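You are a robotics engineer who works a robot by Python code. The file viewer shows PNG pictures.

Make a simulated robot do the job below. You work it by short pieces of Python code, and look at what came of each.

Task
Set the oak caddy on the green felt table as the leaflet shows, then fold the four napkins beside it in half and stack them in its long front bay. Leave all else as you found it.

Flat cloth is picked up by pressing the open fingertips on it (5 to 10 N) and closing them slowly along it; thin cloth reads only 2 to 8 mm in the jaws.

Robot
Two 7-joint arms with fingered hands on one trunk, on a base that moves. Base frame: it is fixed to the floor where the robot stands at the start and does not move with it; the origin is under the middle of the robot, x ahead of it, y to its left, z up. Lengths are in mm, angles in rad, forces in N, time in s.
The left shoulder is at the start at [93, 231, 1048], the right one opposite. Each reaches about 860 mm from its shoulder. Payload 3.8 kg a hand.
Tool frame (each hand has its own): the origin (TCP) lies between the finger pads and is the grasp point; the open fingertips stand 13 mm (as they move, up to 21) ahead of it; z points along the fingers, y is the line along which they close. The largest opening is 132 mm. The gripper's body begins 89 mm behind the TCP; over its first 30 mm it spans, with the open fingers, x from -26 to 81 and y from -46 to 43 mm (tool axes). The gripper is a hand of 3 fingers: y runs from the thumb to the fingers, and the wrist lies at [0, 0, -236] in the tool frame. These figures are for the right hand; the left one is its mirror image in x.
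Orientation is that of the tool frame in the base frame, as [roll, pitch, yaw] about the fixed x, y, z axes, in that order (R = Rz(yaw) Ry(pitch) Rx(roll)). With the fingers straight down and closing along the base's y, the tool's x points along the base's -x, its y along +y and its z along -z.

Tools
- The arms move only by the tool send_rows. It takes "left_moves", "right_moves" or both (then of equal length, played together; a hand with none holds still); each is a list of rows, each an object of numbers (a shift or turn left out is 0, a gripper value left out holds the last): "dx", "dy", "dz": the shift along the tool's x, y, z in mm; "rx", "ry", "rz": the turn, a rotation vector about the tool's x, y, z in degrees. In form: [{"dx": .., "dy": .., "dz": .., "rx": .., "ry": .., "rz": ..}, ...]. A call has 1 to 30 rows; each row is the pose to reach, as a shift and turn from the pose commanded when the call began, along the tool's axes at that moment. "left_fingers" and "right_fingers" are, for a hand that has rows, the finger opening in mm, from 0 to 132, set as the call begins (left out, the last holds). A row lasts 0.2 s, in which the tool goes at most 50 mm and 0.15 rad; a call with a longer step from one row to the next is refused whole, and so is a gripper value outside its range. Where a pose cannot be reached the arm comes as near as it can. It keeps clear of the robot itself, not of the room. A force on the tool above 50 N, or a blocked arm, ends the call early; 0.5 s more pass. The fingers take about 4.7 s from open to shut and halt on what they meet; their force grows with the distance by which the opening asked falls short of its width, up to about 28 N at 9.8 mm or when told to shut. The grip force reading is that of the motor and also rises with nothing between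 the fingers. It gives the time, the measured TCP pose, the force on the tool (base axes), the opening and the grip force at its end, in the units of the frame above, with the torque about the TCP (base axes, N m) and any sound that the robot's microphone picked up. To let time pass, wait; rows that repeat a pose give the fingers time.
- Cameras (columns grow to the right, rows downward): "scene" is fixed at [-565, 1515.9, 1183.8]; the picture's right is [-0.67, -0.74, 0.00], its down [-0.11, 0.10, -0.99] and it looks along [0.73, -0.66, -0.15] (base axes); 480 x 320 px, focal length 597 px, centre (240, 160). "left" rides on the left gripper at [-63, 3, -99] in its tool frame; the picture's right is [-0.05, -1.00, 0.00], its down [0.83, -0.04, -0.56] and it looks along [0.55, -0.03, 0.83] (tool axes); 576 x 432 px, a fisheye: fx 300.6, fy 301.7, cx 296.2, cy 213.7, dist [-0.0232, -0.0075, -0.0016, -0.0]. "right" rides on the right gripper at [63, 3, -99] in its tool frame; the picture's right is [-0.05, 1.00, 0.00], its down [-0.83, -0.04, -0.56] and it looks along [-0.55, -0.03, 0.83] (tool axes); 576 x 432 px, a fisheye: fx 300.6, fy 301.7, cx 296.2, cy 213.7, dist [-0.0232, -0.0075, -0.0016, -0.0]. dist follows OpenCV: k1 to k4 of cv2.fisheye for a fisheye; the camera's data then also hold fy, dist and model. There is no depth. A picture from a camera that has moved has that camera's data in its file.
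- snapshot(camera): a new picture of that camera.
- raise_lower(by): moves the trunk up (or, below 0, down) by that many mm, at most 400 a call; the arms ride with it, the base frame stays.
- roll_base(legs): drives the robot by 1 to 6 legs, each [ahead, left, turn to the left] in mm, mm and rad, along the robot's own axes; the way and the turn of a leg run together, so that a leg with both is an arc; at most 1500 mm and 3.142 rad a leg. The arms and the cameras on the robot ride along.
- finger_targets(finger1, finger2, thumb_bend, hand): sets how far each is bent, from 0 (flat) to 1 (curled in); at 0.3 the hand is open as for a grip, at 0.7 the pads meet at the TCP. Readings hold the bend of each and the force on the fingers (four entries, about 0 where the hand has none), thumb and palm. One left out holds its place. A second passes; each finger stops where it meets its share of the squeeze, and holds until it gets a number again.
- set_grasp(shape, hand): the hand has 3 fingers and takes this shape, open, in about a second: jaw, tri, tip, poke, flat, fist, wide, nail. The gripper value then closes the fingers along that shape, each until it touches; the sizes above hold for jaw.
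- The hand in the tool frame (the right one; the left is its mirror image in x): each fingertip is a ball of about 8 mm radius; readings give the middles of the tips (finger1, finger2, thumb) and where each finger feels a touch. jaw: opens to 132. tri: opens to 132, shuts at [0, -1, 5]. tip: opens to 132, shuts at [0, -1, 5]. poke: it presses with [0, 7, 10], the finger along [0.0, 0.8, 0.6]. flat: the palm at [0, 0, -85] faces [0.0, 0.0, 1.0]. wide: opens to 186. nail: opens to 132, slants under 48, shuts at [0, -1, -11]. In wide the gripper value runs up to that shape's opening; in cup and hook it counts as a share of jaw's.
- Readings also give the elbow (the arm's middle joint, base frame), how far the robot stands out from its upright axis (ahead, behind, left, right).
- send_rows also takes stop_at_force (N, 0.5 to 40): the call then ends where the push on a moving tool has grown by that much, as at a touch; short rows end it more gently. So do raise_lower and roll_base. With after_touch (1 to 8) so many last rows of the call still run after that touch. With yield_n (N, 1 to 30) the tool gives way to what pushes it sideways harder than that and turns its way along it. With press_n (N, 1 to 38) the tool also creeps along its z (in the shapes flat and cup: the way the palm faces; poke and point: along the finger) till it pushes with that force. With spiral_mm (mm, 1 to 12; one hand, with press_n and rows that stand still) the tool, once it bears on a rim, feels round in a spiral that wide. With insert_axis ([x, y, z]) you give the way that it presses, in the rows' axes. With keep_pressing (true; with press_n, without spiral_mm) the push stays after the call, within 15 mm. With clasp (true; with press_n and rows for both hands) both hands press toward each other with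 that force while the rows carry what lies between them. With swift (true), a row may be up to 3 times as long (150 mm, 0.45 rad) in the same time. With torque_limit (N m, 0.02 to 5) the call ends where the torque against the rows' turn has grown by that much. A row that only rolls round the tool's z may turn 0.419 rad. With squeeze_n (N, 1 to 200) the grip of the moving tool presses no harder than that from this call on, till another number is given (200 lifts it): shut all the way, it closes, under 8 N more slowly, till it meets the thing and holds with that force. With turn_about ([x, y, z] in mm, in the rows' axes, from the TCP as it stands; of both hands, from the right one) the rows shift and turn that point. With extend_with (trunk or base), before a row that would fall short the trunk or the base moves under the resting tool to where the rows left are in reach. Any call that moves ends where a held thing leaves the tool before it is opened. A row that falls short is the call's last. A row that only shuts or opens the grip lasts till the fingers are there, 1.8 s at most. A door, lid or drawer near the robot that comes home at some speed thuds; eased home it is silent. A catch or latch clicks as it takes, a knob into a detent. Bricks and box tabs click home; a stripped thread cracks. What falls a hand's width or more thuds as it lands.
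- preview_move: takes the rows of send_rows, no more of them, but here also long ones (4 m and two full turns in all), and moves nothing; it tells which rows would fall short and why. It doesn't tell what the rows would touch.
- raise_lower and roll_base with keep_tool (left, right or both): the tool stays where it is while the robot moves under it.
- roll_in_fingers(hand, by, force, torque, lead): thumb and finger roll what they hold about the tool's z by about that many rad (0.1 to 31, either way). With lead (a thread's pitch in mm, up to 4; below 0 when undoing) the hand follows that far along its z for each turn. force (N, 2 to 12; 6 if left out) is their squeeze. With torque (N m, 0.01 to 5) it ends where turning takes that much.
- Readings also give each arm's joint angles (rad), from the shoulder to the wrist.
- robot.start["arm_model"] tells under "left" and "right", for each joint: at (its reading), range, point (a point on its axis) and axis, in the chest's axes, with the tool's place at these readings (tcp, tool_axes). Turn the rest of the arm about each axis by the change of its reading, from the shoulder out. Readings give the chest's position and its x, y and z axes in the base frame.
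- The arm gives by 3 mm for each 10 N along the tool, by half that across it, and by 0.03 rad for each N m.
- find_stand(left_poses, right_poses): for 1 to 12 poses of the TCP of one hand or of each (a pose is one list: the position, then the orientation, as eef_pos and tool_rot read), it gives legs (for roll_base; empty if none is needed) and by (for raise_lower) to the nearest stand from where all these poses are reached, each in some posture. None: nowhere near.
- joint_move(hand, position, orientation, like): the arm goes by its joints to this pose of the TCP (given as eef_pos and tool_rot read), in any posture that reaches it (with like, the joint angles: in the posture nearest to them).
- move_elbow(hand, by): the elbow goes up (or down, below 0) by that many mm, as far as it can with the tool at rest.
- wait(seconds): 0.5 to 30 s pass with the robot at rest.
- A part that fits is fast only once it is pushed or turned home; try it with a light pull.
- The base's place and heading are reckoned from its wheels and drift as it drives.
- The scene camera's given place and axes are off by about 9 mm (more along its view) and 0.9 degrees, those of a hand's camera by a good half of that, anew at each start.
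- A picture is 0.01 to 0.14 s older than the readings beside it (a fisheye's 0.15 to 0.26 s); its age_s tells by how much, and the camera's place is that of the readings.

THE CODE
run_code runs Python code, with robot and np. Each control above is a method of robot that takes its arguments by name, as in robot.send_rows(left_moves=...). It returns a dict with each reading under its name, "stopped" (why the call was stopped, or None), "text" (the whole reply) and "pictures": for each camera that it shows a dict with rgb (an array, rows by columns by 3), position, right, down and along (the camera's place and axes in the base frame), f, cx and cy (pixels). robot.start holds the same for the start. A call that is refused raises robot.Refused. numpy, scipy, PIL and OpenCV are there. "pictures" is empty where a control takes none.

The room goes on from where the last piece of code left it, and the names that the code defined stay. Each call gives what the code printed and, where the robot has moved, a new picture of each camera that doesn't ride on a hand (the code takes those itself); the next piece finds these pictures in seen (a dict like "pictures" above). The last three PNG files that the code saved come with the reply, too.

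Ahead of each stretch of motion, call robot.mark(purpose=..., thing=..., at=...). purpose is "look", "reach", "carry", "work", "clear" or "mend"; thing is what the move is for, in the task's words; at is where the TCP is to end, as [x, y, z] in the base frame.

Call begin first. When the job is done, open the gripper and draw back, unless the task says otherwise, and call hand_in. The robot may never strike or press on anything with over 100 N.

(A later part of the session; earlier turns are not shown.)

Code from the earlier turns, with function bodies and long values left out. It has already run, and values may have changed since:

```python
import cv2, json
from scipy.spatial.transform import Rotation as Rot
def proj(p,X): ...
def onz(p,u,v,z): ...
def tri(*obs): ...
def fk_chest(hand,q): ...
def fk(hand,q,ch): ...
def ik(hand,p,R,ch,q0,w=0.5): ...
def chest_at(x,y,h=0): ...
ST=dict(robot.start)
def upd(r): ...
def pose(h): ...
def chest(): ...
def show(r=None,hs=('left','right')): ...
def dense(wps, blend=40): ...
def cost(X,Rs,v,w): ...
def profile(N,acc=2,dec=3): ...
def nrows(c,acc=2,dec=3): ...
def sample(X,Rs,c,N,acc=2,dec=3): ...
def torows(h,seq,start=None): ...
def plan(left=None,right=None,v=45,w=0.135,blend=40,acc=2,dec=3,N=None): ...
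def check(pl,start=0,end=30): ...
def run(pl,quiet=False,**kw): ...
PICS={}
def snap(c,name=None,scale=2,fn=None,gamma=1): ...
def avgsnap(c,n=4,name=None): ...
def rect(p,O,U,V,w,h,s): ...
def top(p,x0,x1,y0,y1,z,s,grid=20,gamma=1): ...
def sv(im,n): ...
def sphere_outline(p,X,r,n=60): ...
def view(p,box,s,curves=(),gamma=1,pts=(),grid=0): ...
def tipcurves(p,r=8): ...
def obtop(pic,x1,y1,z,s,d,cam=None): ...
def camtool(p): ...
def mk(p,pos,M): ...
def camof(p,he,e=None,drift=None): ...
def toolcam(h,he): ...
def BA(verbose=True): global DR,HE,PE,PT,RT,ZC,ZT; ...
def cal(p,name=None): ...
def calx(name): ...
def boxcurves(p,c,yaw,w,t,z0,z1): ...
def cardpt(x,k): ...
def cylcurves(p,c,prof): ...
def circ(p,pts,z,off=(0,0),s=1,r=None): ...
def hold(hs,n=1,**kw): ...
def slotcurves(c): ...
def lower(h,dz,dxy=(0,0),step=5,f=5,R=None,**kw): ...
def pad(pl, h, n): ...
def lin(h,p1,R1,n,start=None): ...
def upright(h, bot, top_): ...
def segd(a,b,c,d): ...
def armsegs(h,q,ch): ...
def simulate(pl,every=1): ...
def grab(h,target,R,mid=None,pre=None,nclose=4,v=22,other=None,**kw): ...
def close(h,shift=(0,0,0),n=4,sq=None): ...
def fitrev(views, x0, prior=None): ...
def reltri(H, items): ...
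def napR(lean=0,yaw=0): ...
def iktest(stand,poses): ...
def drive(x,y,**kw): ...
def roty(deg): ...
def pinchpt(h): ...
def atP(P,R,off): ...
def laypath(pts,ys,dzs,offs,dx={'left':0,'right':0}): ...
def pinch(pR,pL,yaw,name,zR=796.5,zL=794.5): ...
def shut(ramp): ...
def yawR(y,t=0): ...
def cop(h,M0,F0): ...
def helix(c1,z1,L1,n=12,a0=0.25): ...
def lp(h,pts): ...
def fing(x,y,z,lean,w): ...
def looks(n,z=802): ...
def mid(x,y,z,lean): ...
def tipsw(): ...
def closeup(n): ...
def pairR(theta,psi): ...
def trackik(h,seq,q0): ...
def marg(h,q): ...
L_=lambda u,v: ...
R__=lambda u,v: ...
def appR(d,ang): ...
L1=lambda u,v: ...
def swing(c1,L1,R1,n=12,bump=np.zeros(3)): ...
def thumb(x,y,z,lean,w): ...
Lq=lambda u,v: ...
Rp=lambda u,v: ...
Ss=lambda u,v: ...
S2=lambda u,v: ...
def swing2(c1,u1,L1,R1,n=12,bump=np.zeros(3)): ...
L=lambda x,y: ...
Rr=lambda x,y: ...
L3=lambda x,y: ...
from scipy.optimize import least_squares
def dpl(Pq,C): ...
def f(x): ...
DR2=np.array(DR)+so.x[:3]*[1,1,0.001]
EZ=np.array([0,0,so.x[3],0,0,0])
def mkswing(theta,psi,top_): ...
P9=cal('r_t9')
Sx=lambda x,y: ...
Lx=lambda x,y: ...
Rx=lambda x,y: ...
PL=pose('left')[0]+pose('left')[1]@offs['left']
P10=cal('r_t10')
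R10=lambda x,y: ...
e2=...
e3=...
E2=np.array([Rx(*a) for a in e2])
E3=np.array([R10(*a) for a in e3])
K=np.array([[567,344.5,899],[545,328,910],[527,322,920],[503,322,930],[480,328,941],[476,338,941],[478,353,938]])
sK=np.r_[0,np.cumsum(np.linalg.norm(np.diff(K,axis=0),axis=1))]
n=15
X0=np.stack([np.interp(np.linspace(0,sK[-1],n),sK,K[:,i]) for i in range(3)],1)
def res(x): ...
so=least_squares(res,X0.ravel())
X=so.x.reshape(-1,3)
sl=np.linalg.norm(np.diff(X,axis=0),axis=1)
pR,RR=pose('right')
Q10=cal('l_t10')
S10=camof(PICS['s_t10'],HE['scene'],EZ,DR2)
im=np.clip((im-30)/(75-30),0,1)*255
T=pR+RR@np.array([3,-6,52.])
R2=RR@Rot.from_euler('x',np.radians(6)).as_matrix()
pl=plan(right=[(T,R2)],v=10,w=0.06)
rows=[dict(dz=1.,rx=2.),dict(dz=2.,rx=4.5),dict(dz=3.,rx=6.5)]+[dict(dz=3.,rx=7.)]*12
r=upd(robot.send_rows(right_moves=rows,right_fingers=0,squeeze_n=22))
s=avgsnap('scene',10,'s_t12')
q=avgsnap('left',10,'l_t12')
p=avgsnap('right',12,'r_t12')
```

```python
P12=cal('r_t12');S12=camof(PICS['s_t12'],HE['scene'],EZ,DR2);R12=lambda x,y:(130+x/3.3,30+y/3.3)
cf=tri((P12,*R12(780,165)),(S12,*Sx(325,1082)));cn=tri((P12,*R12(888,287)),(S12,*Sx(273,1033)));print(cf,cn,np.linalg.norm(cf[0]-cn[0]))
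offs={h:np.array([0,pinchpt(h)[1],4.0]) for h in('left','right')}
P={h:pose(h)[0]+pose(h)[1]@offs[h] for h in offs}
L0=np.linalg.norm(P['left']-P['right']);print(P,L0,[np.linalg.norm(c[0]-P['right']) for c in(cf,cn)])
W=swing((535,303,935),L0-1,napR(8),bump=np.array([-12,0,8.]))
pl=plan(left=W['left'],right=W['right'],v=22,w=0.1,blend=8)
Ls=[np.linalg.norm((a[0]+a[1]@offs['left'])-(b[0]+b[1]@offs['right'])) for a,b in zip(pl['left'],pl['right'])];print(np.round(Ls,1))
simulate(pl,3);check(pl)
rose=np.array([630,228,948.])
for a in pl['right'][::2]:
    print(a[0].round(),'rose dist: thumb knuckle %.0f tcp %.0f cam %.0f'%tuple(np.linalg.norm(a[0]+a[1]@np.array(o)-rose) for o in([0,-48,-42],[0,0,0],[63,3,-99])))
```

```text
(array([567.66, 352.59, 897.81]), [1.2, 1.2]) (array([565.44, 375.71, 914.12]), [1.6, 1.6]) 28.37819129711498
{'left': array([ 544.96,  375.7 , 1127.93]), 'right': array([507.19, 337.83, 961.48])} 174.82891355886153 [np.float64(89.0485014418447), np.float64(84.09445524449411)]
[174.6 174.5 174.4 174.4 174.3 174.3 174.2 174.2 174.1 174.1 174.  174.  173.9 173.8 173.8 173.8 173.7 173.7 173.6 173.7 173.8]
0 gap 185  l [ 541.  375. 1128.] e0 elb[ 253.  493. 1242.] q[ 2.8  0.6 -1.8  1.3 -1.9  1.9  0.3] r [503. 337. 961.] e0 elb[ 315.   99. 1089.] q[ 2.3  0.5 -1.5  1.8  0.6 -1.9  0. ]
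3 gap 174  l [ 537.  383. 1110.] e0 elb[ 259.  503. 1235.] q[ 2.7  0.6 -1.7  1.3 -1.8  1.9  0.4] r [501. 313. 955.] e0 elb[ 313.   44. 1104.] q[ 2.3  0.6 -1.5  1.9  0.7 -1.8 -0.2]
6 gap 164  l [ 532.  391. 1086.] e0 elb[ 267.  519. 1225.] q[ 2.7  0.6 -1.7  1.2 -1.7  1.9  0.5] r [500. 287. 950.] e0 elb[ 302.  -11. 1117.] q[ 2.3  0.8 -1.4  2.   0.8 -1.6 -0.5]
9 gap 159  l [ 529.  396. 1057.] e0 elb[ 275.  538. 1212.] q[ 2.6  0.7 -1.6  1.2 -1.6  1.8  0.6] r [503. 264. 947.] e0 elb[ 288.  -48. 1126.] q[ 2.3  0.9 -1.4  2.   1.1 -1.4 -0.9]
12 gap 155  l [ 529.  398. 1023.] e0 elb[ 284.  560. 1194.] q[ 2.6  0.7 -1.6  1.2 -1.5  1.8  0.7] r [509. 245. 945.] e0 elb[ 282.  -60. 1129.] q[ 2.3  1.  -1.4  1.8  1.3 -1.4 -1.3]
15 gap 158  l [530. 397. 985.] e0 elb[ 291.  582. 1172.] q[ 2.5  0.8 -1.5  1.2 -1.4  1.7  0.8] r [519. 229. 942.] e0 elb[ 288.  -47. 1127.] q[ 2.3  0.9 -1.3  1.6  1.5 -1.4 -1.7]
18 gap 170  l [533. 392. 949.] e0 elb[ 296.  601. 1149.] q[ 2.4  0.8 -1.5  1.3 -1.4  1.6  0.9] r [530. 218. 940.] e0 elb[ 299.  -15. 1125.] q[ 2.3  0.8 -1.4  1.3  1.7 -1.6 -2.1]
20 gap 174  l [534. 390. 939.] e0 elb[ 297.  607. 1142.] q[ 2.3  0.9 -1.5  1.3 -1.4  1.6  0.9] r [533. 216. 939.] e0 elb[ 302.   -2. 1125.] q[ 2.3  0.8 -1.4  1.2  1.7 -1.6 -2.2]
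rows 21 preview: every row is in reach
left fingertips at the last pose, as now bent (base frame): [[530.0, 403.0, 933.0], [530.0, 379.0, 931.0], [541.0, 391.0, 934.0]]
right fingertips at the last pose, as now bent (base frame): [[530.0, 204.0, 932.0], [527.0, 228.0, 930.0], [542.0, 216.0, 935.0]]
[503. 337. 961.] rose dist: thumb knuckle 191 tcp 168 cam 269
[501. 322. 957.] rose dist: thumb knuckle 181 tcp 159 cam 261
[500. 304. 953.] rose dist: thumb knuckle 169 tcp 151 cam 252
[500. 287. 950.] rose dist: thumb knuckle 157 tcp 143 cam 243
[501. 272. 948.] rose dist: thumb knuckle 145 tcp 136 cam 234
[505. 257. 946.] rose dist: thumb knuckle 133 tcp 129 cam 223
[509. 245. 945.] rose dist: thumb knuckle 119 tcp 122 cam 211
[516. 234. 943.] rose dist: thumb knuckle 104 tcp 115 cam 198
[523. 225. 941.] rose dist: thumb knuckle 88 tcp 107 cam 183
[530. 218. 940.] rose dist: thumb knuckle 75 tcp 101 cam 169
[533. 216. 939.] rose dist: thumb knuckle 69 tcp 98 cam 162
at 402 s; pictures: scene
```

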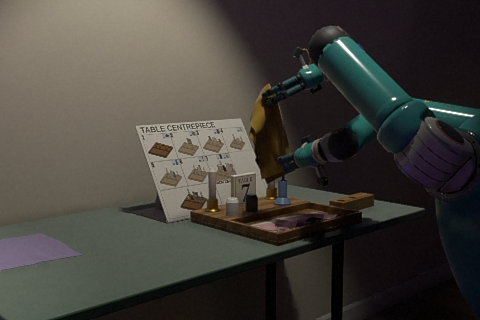

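```python
robot.mark(purpose='carry',thing='tan napkin',at=[534,303,939])
run(pl);tipsw()
s=avgsnap('scene',10,'s_t13');q=avgsnap('left',6,'l_t13');p=avgsnap('right',6,'r_t13')
sv(view(s,(225,145,365,250),9,gamma=0.55),'a.png');sv(np.hstack([view(q,(180,40,420,420),3,gamma=0.55),view(p,(170,40,410,420),3,gamma=0.55)]),'b.png')
sv(np.hstack([top(cal(q),380,680,260,520,812.3,2.6,grid=20,gamma=0.6),top(cal(p),380,680,110,370,812.3,2.6,grid=20,gamma=0.6)]),'c.png')
```

```text
t 406.4 stopped: None
  left [534.5 390.6 939.4] [-2.999, 0.005, -1.572] F [-0.2, 0.1, 0.4] M [-0.02, -0.02, -0.02] w 0.0 gf 22.0 q [ 2.34  0.86 -1.48  1.25 -1.38  1.57  0.91]
  right [532.7 216.1 938.6] [-3.004, 0.002, -1.571] F [-0.5, 0.3, 0.1] M [-0.04, -0.09, -0.01] w 0.0 gf 22.1 q [ 2.31  0.81 -1.4   1.22  1.72 -1.61 -2.22]
  | left joints allow a turn about the tool's z of: [3.84, -2.094]
  | right joints allow a turn about the tool's z of: [5.236, -0.698]
  | robot x, y, heading: [-100.9, 298.7, -0.006]
  | chest position: [-48.1, 297.1, 1028.4]
left [[530.2, 402.7, 933.7], [530.2, 379.1, 931.8], [541.2, 390.2, 935.1]] [0.1, 0.0, 0.0, 0.0, 0.0, 0.0]
right [[528.5, 204.3, 931.5], [526.6, 227.8, 932.3], [540.4, 215.8, 935.2]] [0.1, 0.0, 0.0, 0.0, 0.1, 0.0]
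at 407 s; pictures: scene, a.png, b.png, c.png
```

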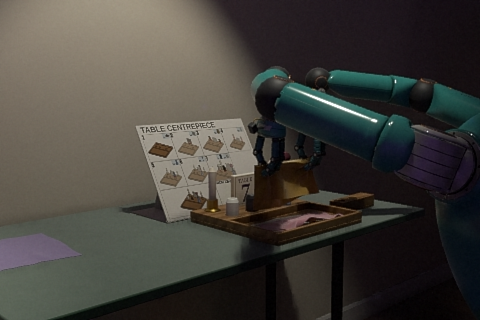

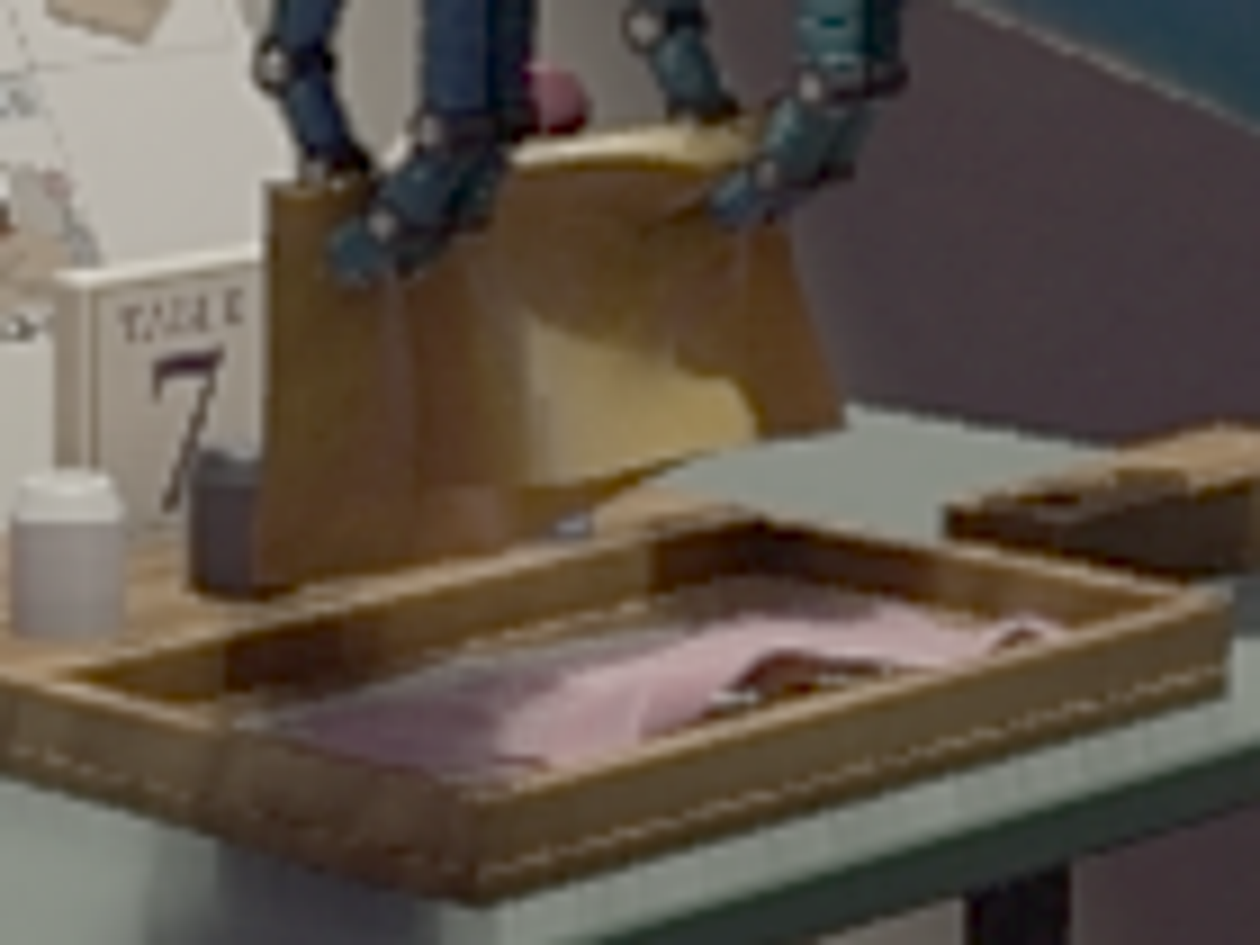

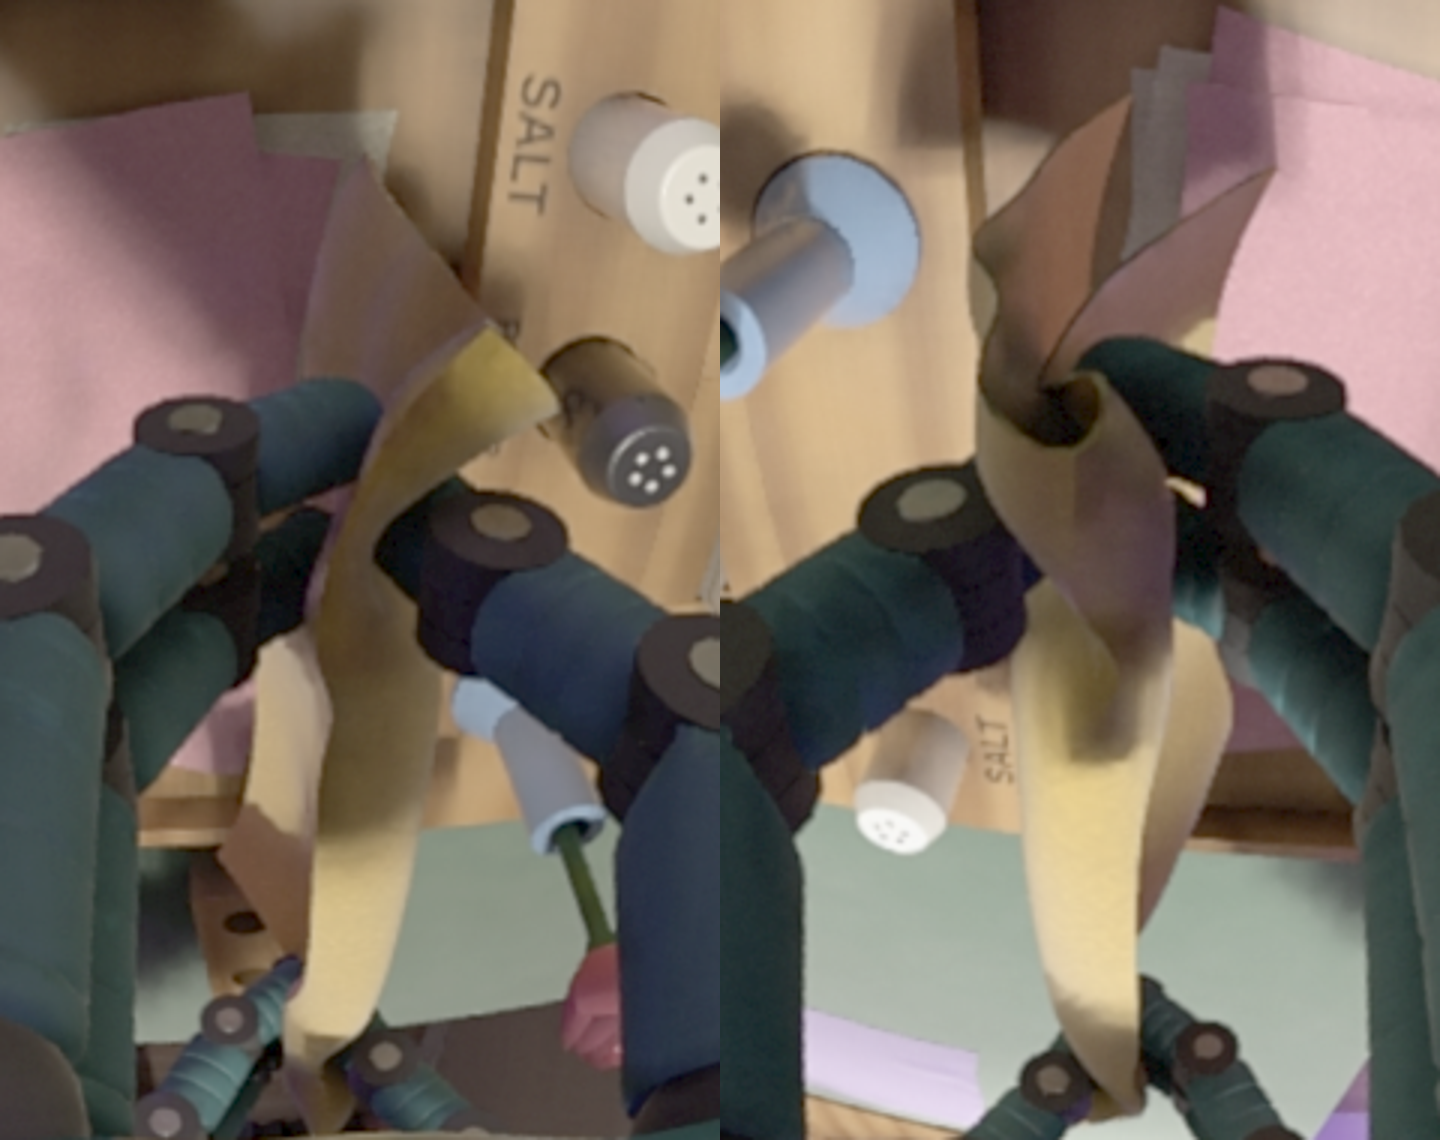

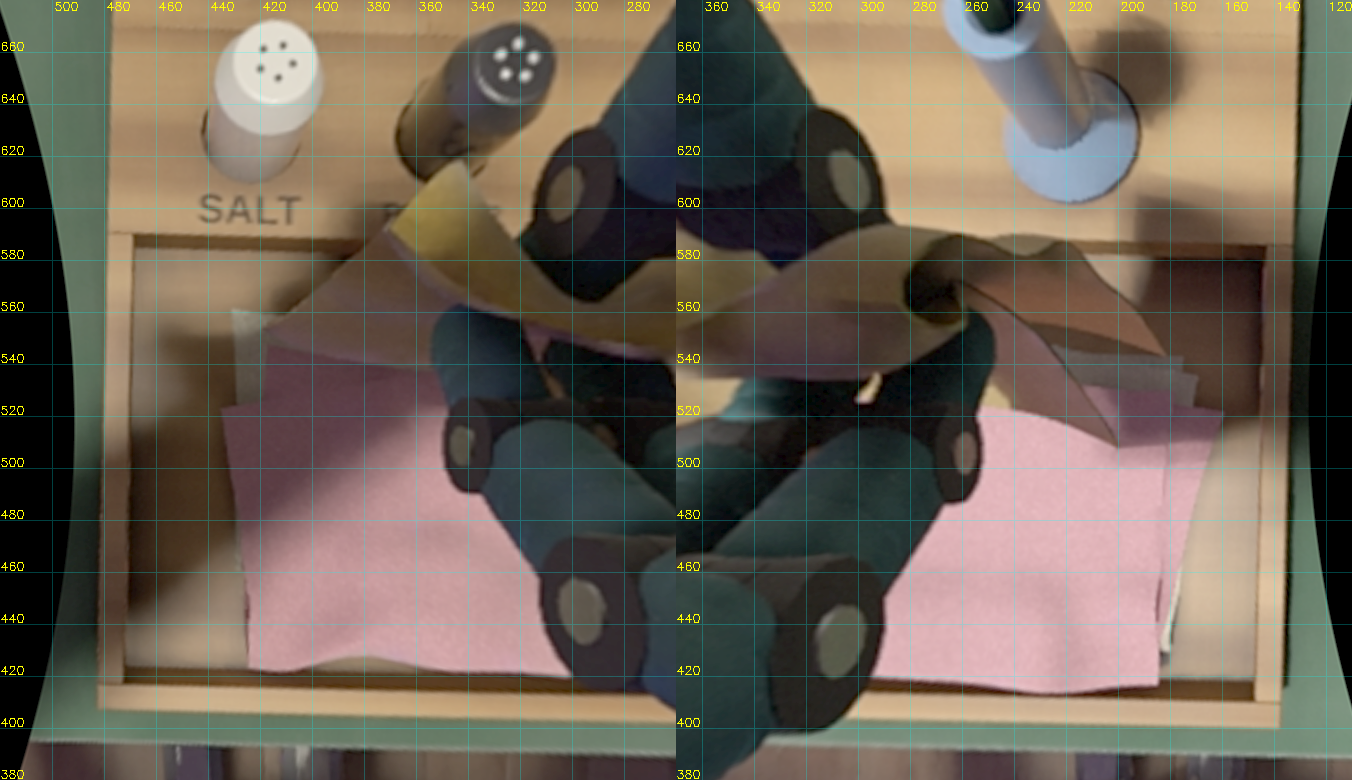

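```python
S13=camof(PICS['s_t13'],HE['scene'],EZ,DR2);Q13=cal('l_t13');P13=cal('r_t13')
print('R near',tri((P13,355.7,96),(S13,318.9,192.8)),'via left',tri((P13,355.7,96),(Q13,180+220/3,40+850/3)))
print('R far',[onz(P13,306.7,71.7,z).round(0) for z in(845,855,865)])
print('L',tri((Q13,301.7,93.3),(S13,253.3,210.3)))
sv(view(PICS['s_t13'],(245,175,325,220),16,gamma=0.5),'a.png')
sv(view(PICS['l_t13'],(260,70,380,190),10,gamma=0.45),'b.png')
```

```text
R near (array([512.04, 192.54, 857.29]), [3.2, 3.2]) via left (array([508.87, 192.05, 850.21]), [0.4, 0.4])
R far [array([540., 178., 845.]), array([538., 176., 855.]), array([537., 175., 865.])]
L (array([550.53, 423.16, 837.66]), [1.7, 1.7])
at 407 s; pictures: a.png, b.png
```

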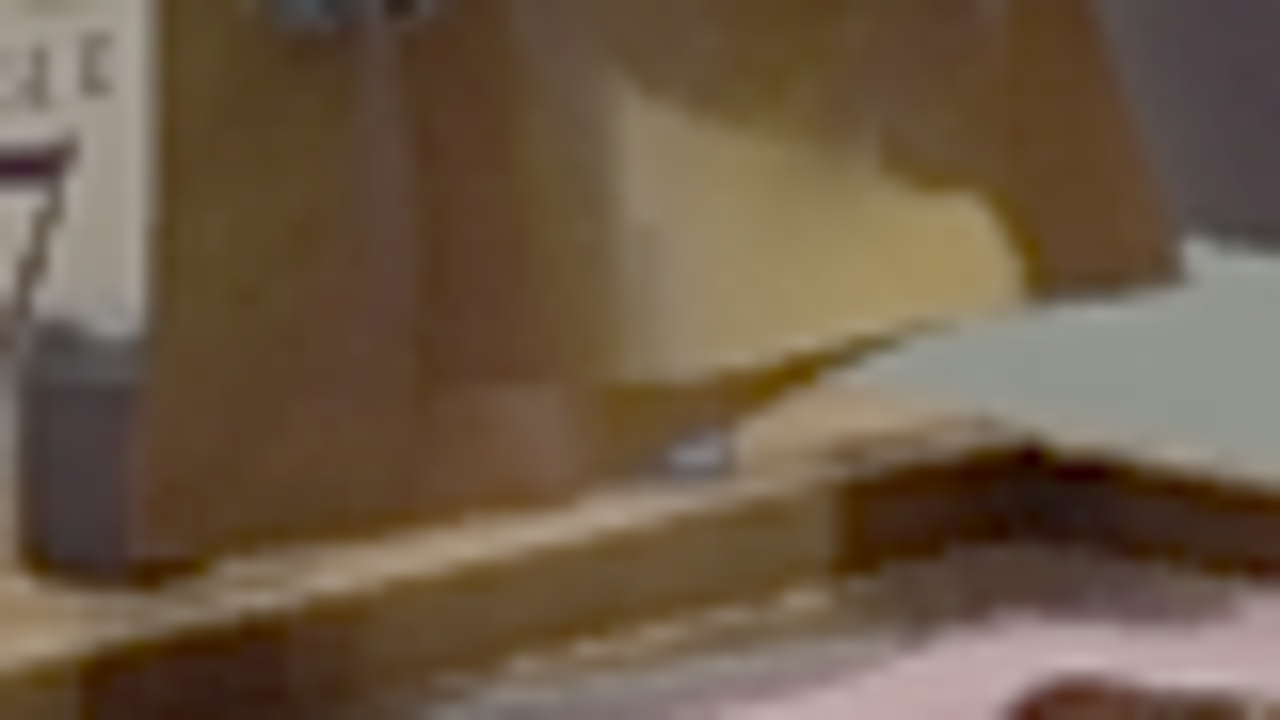

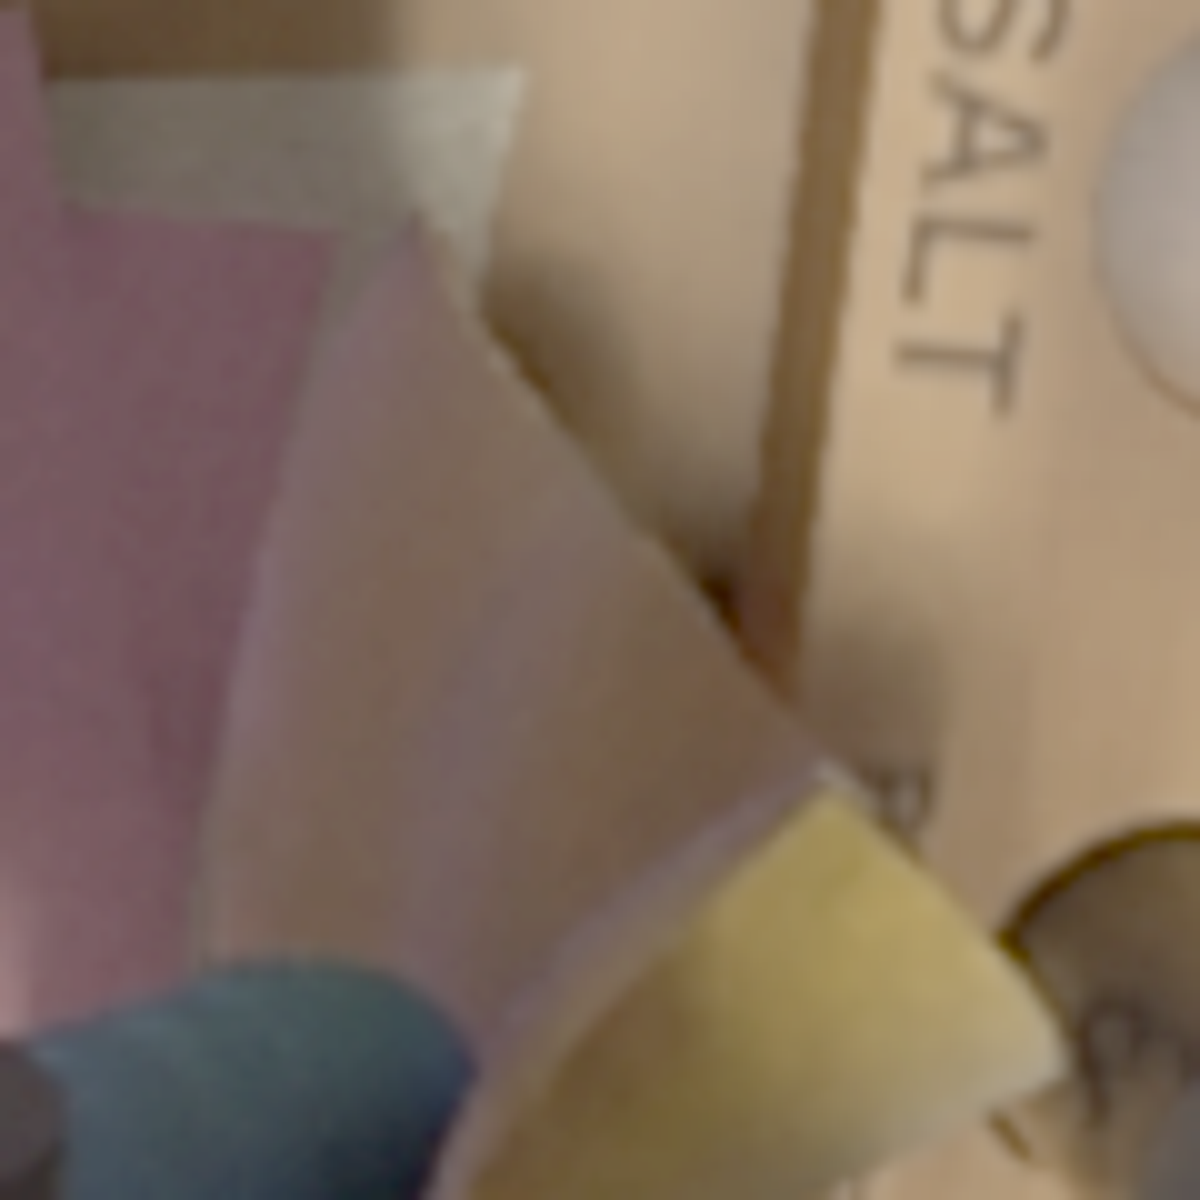

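```python
yL,yR=393,213
WL=lp('left',[(551,392,915,10),(553,yL,893,12),(529,yL,873,15),(498,yL,855,17),(476,yL,834,18),(466,yL,819,18)])
WR=lp('right',[(551,214,912,14),(555,yR,886,17),(533,yR,868,18),(504,yR,851,18),(483,yR,832,18),(473,yR,819,18)])
pl=plan(left=WL,right=WR,v=11,w=0.05,blend=10);print(len(pl['left']))
for a,b in list(zip(pl['left'],pl['right']))[::2]:
    print(a[0].round(),b[0].round(),'knuckle',(b[0]+b[1]@np.array([0,-55,-42])).round())
r=check(pl)
if 'every row is in reach' in r['text']:
    robot.mark(purpose='carry',thing='tan napkin',at=[469,303,823]);run(pl);tipsw();looks('_t14',806)
```

```text
18
[537. 391. 937.] [535. 216. 936.] knuckle [583. 216. 986.]
[547. 392. 923.] [544. 215. 922.] knuckle [589. 215. 975.]
[551. 393. 902.] [551. 213. 902.] knuckle [593. 213. 958.]
[539. 393. 886.] [546. 213. 884.] knuckle [586. 213. 940.]
[522. 393. 874.] [529. 213. 871.] knuckle [569. 213. 928.]
[504. 393. 863.] [512. 213. 860.] knuckle [551. 213. 917.]
[488. 393. 850.] [495. 213. 849.] knuckle [534. 213. 905.]
[473. 393. 836.] [480. 213. 834.] knuckle [520. 213. 891.]
[466. 393. 825.] [472. 213. 824.] knuckle [511. 213. 881.]
rows 18 preview: every row is in reach
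left fingertips at the last pose, as now bent (base frame): [[461.0, 405.0, 816.0], [461.0, 381.0, 813.0], [472.0, 393.0, 819.0]]
right fingertips at the last pose, as now bent (base frame): [[469.0, 201.0, 815.0], [467.0, 225.0, 814.0], [479.0, 213.0, 820.0]]
t 410.9 stopped: None
  left [463.9 392.5 822.9] [-2.829, -0.005, -1.571] F [-0.4, -0.3, 0.3] M [0.02, -0.06, 0.0] w 0.0 gf 21.9 q [ 2.2   1.03 -1.58  1.88 -1.71  1.28  1.38]
  right [471.3 213.2 822.3] [-2.821, 0.0, -1.576] F [-0.2, 0.7, 0.4] M [-0.05, -0.01, -0.02] w 0.0 gf 22.1 q [ 2.15  0.96 -1.5   1.82  1.4  -1.34 -1.77]
  | left joints allow a turn about the tool's z of: [4.363, -1.571]
  | right joints allow a turn about the tool's z of: [4.887, -1.222]
  | robot x, y, heading: [-100.9, 298.7, -0.006]
  | chest position: [-48.6, 296.9, 1029.2]
left [[460.6, 404.6, 816.4], [461.0, 381.0, 814.8], [471.2, 392.1, 819.8]] [0.1, 0.1, 0.0, 0.0, 0.1, 0.0]
right [[468.4, 201.4, 814.6], [466.5, 224.9, 815.0], [479.5, 212.9, 820.4]] [0.0, 0.1, 0.1, 0.0, 0.0, 0.1]
at 411 s; pictures: scene, a.png, b.png, c.png
```

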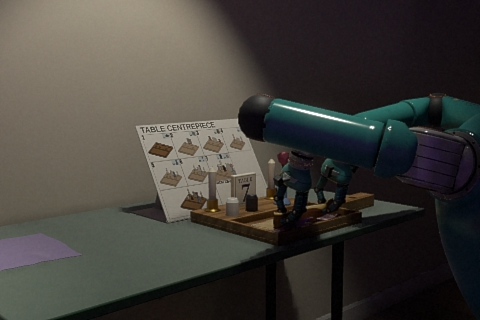

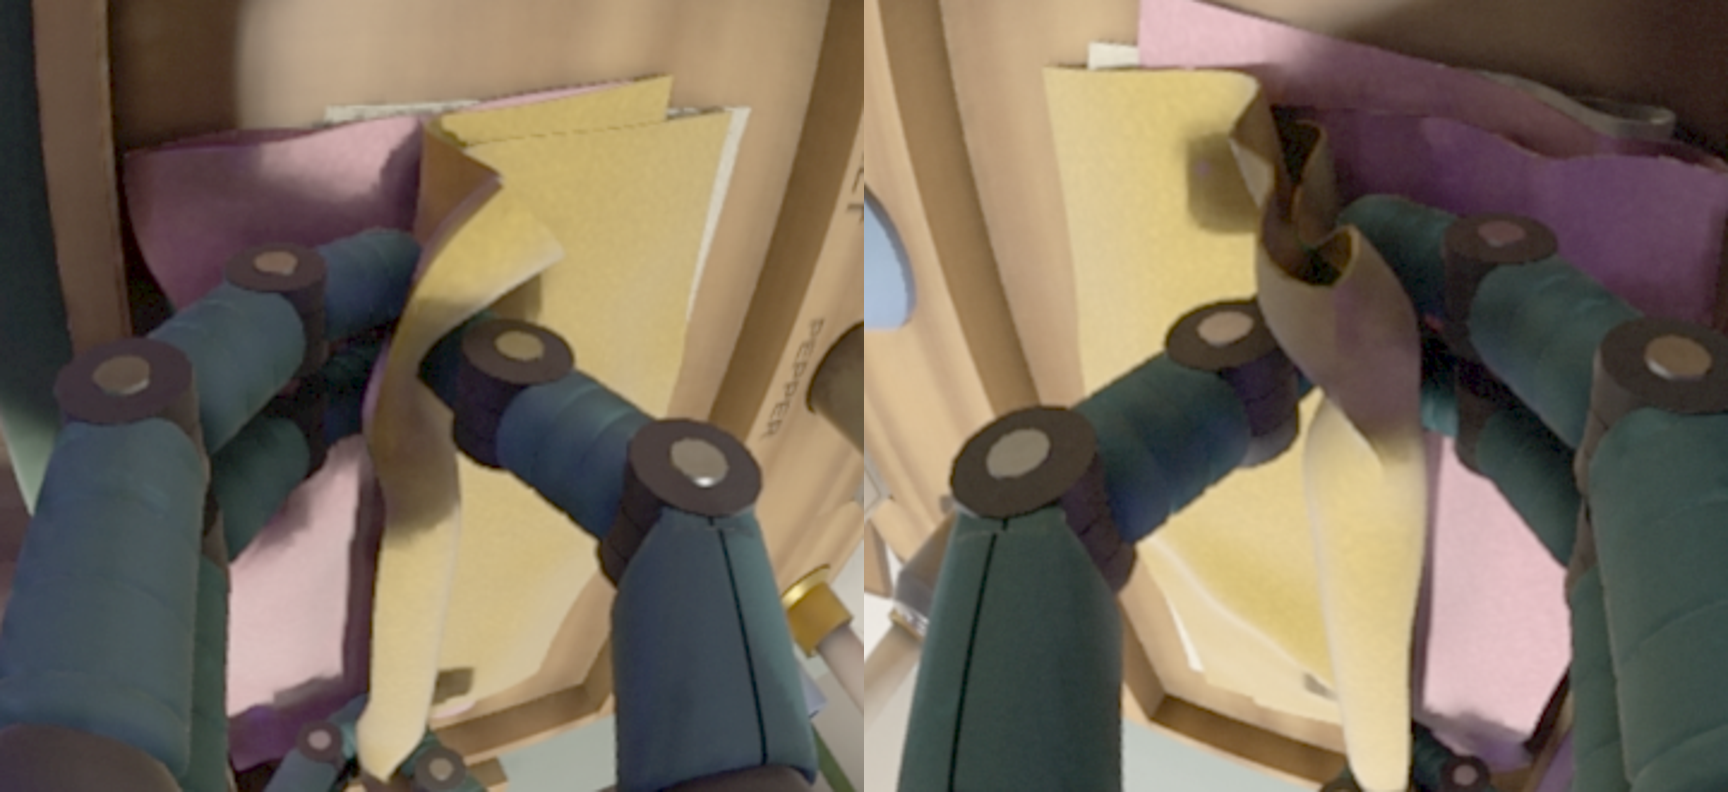

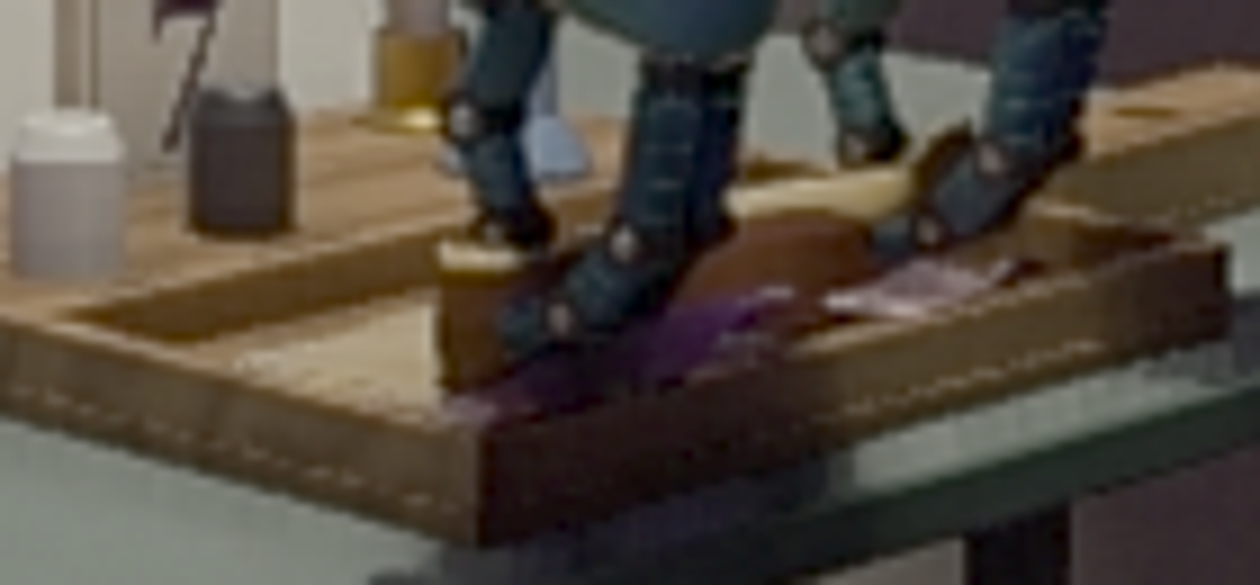

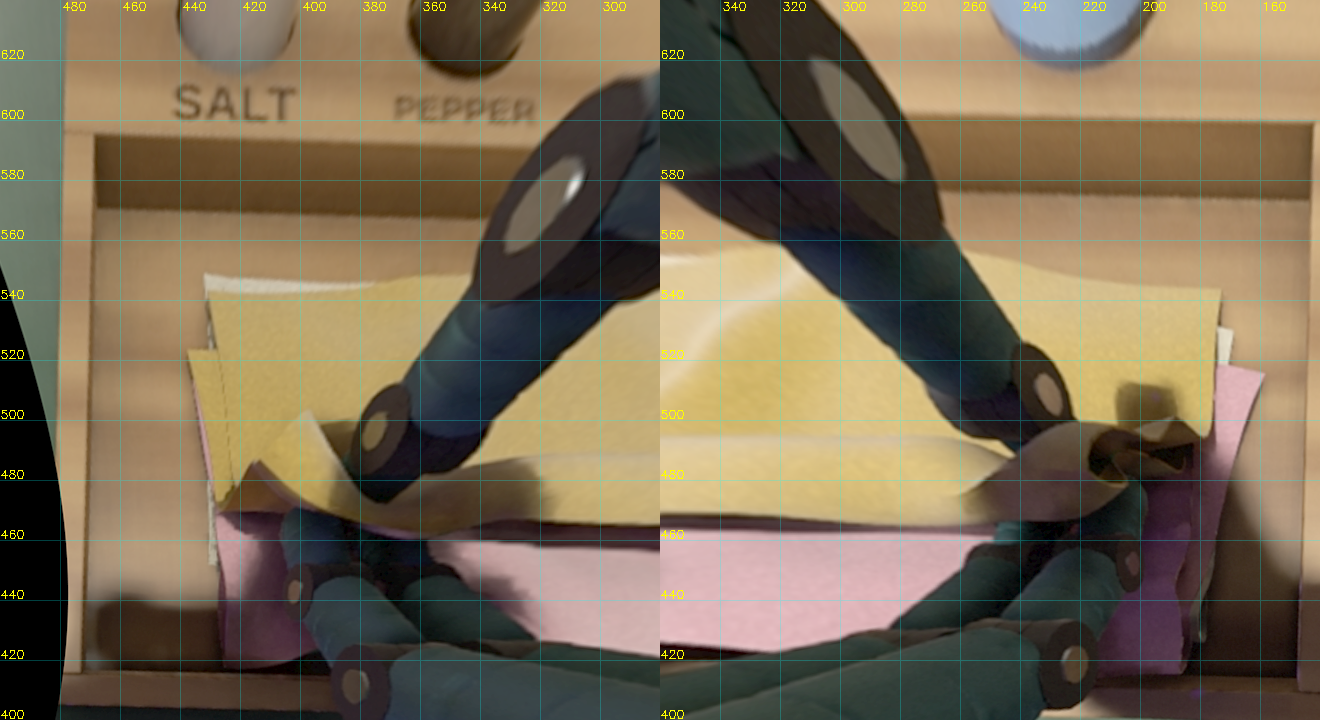

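```python
sw=[(480,817,18,2),(479,821,14,7),(475,827,9,13),(468,832,4,19),(459,836,0,24),(450,838,0,30),(442,839,0,30),(437,842,0,30),(435,848,0,30)]
seq={'left':[thumb(x-8,392.5,z+3.5,l,w) for x,z,l,w in sw],'right':[thumb(x-(0 if i<3 else min(5,i-2)),213,z+4,l,w) for i,(x,z,l,w) in enumerate(sw)]}
for h in seq:
    print(h,[s[0].round().tolist() for s in seq[h]])
robot.mark(purpose='clear',thing='tan napkin',at=[410,303,858])
r=run(seq,left_fingers=30,right_fingers=30);tipsw();looks('_t15',808)
```

```text
left [[462.0, 392.0, 822.0], [459.0, 392.0, 826.0], [452.0, 392.0, 833.0], [442.0, 392.0, 839.0], [431.0, 392.0, 844.0], [419.0, 392.0, 846.0], [411.0, 392.0, 847.0], [406.0, 392.0, 850.0], [404.0, 392.0, 856.0]]
right [[470.0, 213.0, 822.0], [467.0, 213.0, 827.0], [460.0, 213.0, 833.0], [449.0, 213.0, 839.0], [437.0, 213.0, 844.0], [424.0, 213.0, 846.0], [415.0, 213.0, 848.0], [409.0, 213.0, 850.0], [407.0, 213.0, 856.0]]
t 413.5 stopped: None
  left [403.9 392.6 854.9] [-3.141, 0.002, -1.569] F [-0.6, 0.0, 0.3] M [-0.01, -0.11, -0.01] w 32.3 gf 0.0 q [ 2.26  1.03 -1.52  1.81 -1.33  1.45  1.25]
  right [407.2 212.3 857.1] [3.138, 0.003, -1.568] F [-0.2, 0.2, -0.2] M [-0.03, -0.04, 0.01] w 30.8 gf 0.1 q [ 2.19  0.98 -1.42  1.76  1.78 -1.51 -1.89]
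  | left joints allow a turn about the tool's z of: [4.189, -1.745]
  | right joints allow a turn about the tool's z of: [5.411, -1.047]
  | robot x, y, heading: [-100.9, 298.7, -0.006]
  | chest position: [-48.4, 296.7, 1028.0]
left [[381.3, 403.8, 850.1], [380.3, 380.5, 849.8], [427.6, 392.8, 851.1]] [0.0, 0.0, 0.0, 0.0, 0.0, 0.0]
right [[384.8, 201.1, 852.3], [384.5, 224.2, 852.2], [431.1, 212.9, 853.2]] [0.0, 0.1, 0.0, 0.1, 0.0, 0.0]
at 414 s; pictures: scene, a.png, b.png, c.png
```

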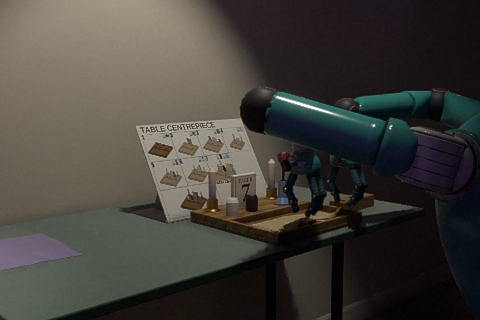

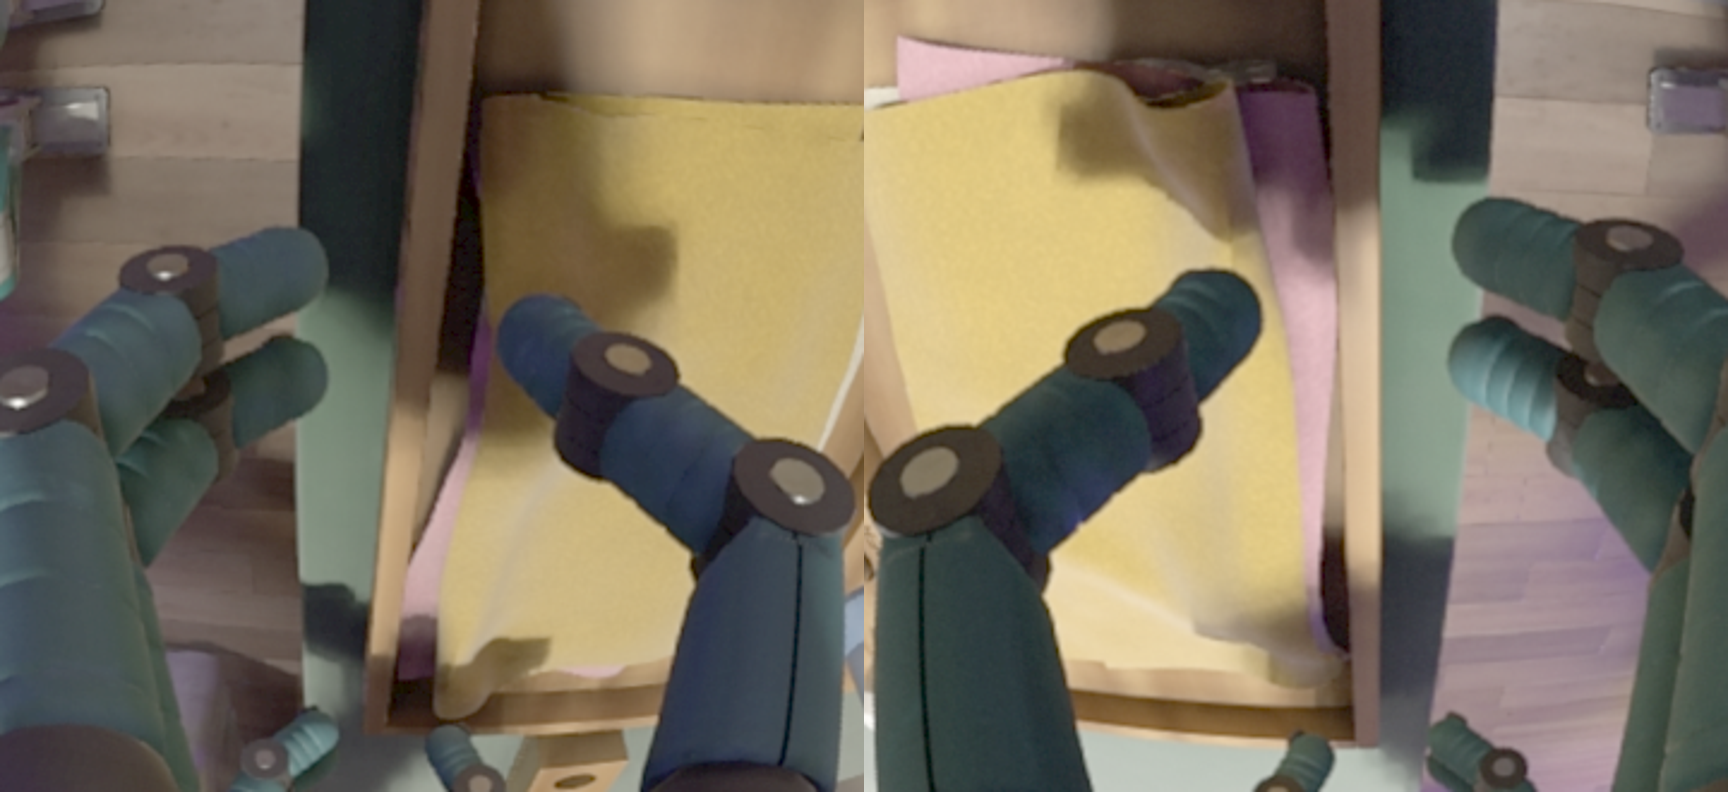

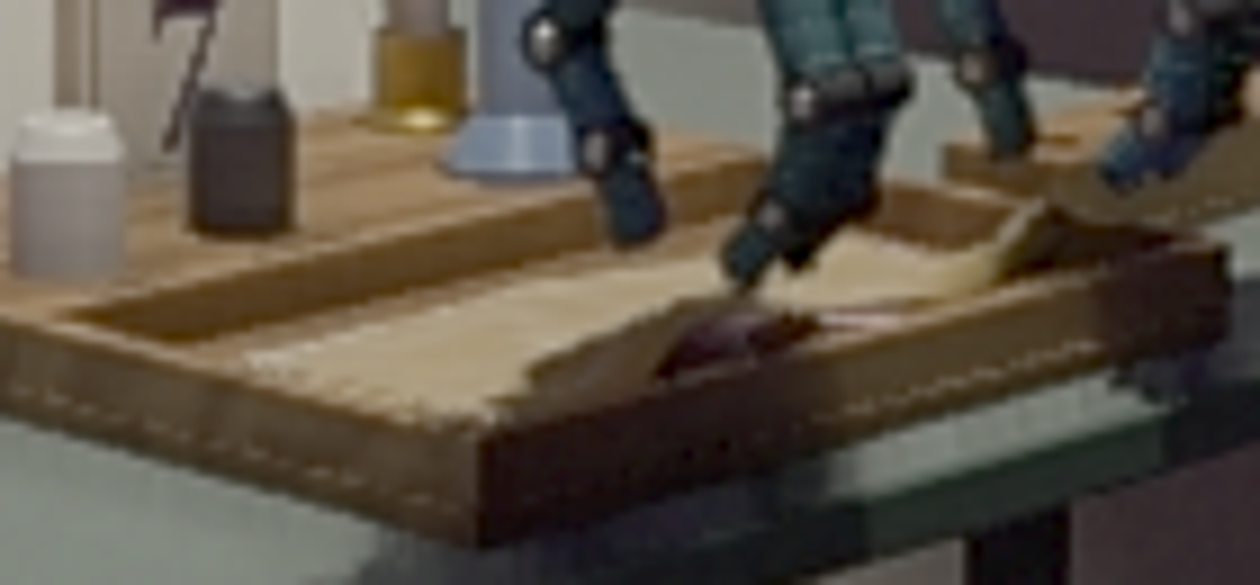

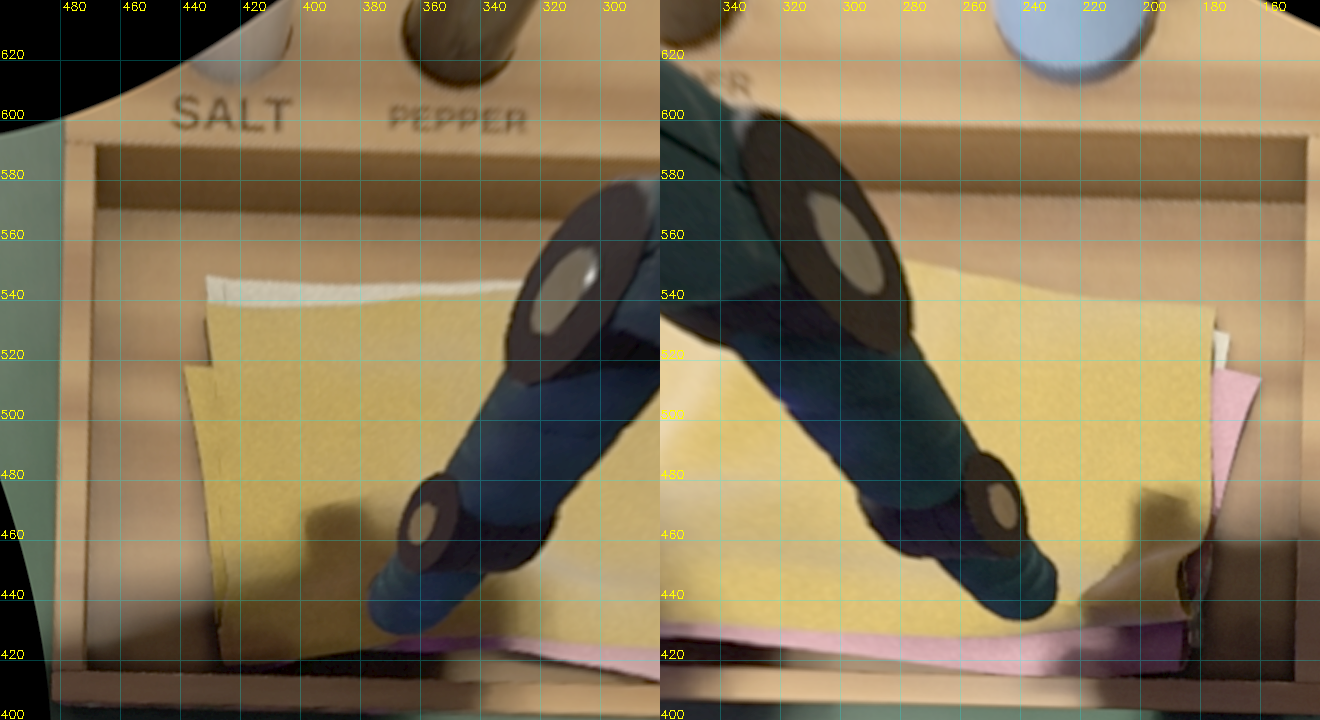

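```python
robot.mark(purpose='clear',thing='tan napkin',at=[455,299,905])
pl=plan(left=[([415,394,880],napR(0)),([455,400,905],napR(0))],right=[([417,210,880],napR(0)),([455,198,905],napR(0))],v=22,blend=15)
run(pl,left_fingers=52,right_fingers=52)
q=avgsnap('left',6,'l_t16');p=avgsnap('right',6,'r_t16');s=avgsnap('scene',10,'s_t16')
sv(np.hstack([view(q,(130,20,490,400),2.4,gamma=0.6),view(p,(90,20,450,400),2.4,gamma=0.6)]),'a.png');sv(view(s,(235,195,365,250),10,gamma=0.55),'b.png')
sv(np.hstack([top(cal(q),400,640,280,500,806,3,grid=20,gamma=0.7),top(cal(p),400,640,140,360,806,3,grid=20,gamma=0.7)]),'c.png')
```

```text
t 415.1 stopped: None
  left [455.1 399.7 904.6] [-3.141, 0.0, -1.569] F [-0.8, -0.1, 0.2] M [0.01, -0.14, 0.01] w 52.8 gf 0.0 q [ 2.31  0.98 -1.49  1.55 -1.27  1.57  1.07]
  right [454.8 198.7 904.8] [3.141, 0.0, -1.574] F [-0.2, 0.4, 0.2] M [-0.05, -0.03, 0.0] w 52.1 gf 0.1 q [ 2.26  0.95 -1.41  1.53  1.83 -1.61 -2.06]
  | left joints allow a turn about the tool's z of: [4.014, -1.92]
  | right joints allow a turn about the tool's z of: [5.411, -0.873]
  | robot x, y, heading: [-100.9, 298.7, -0.006]
  | chest position: [-48.5, 296.8, 1028.5]
at 415 s; pictures: scene, a.png, b.png, c.png
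```

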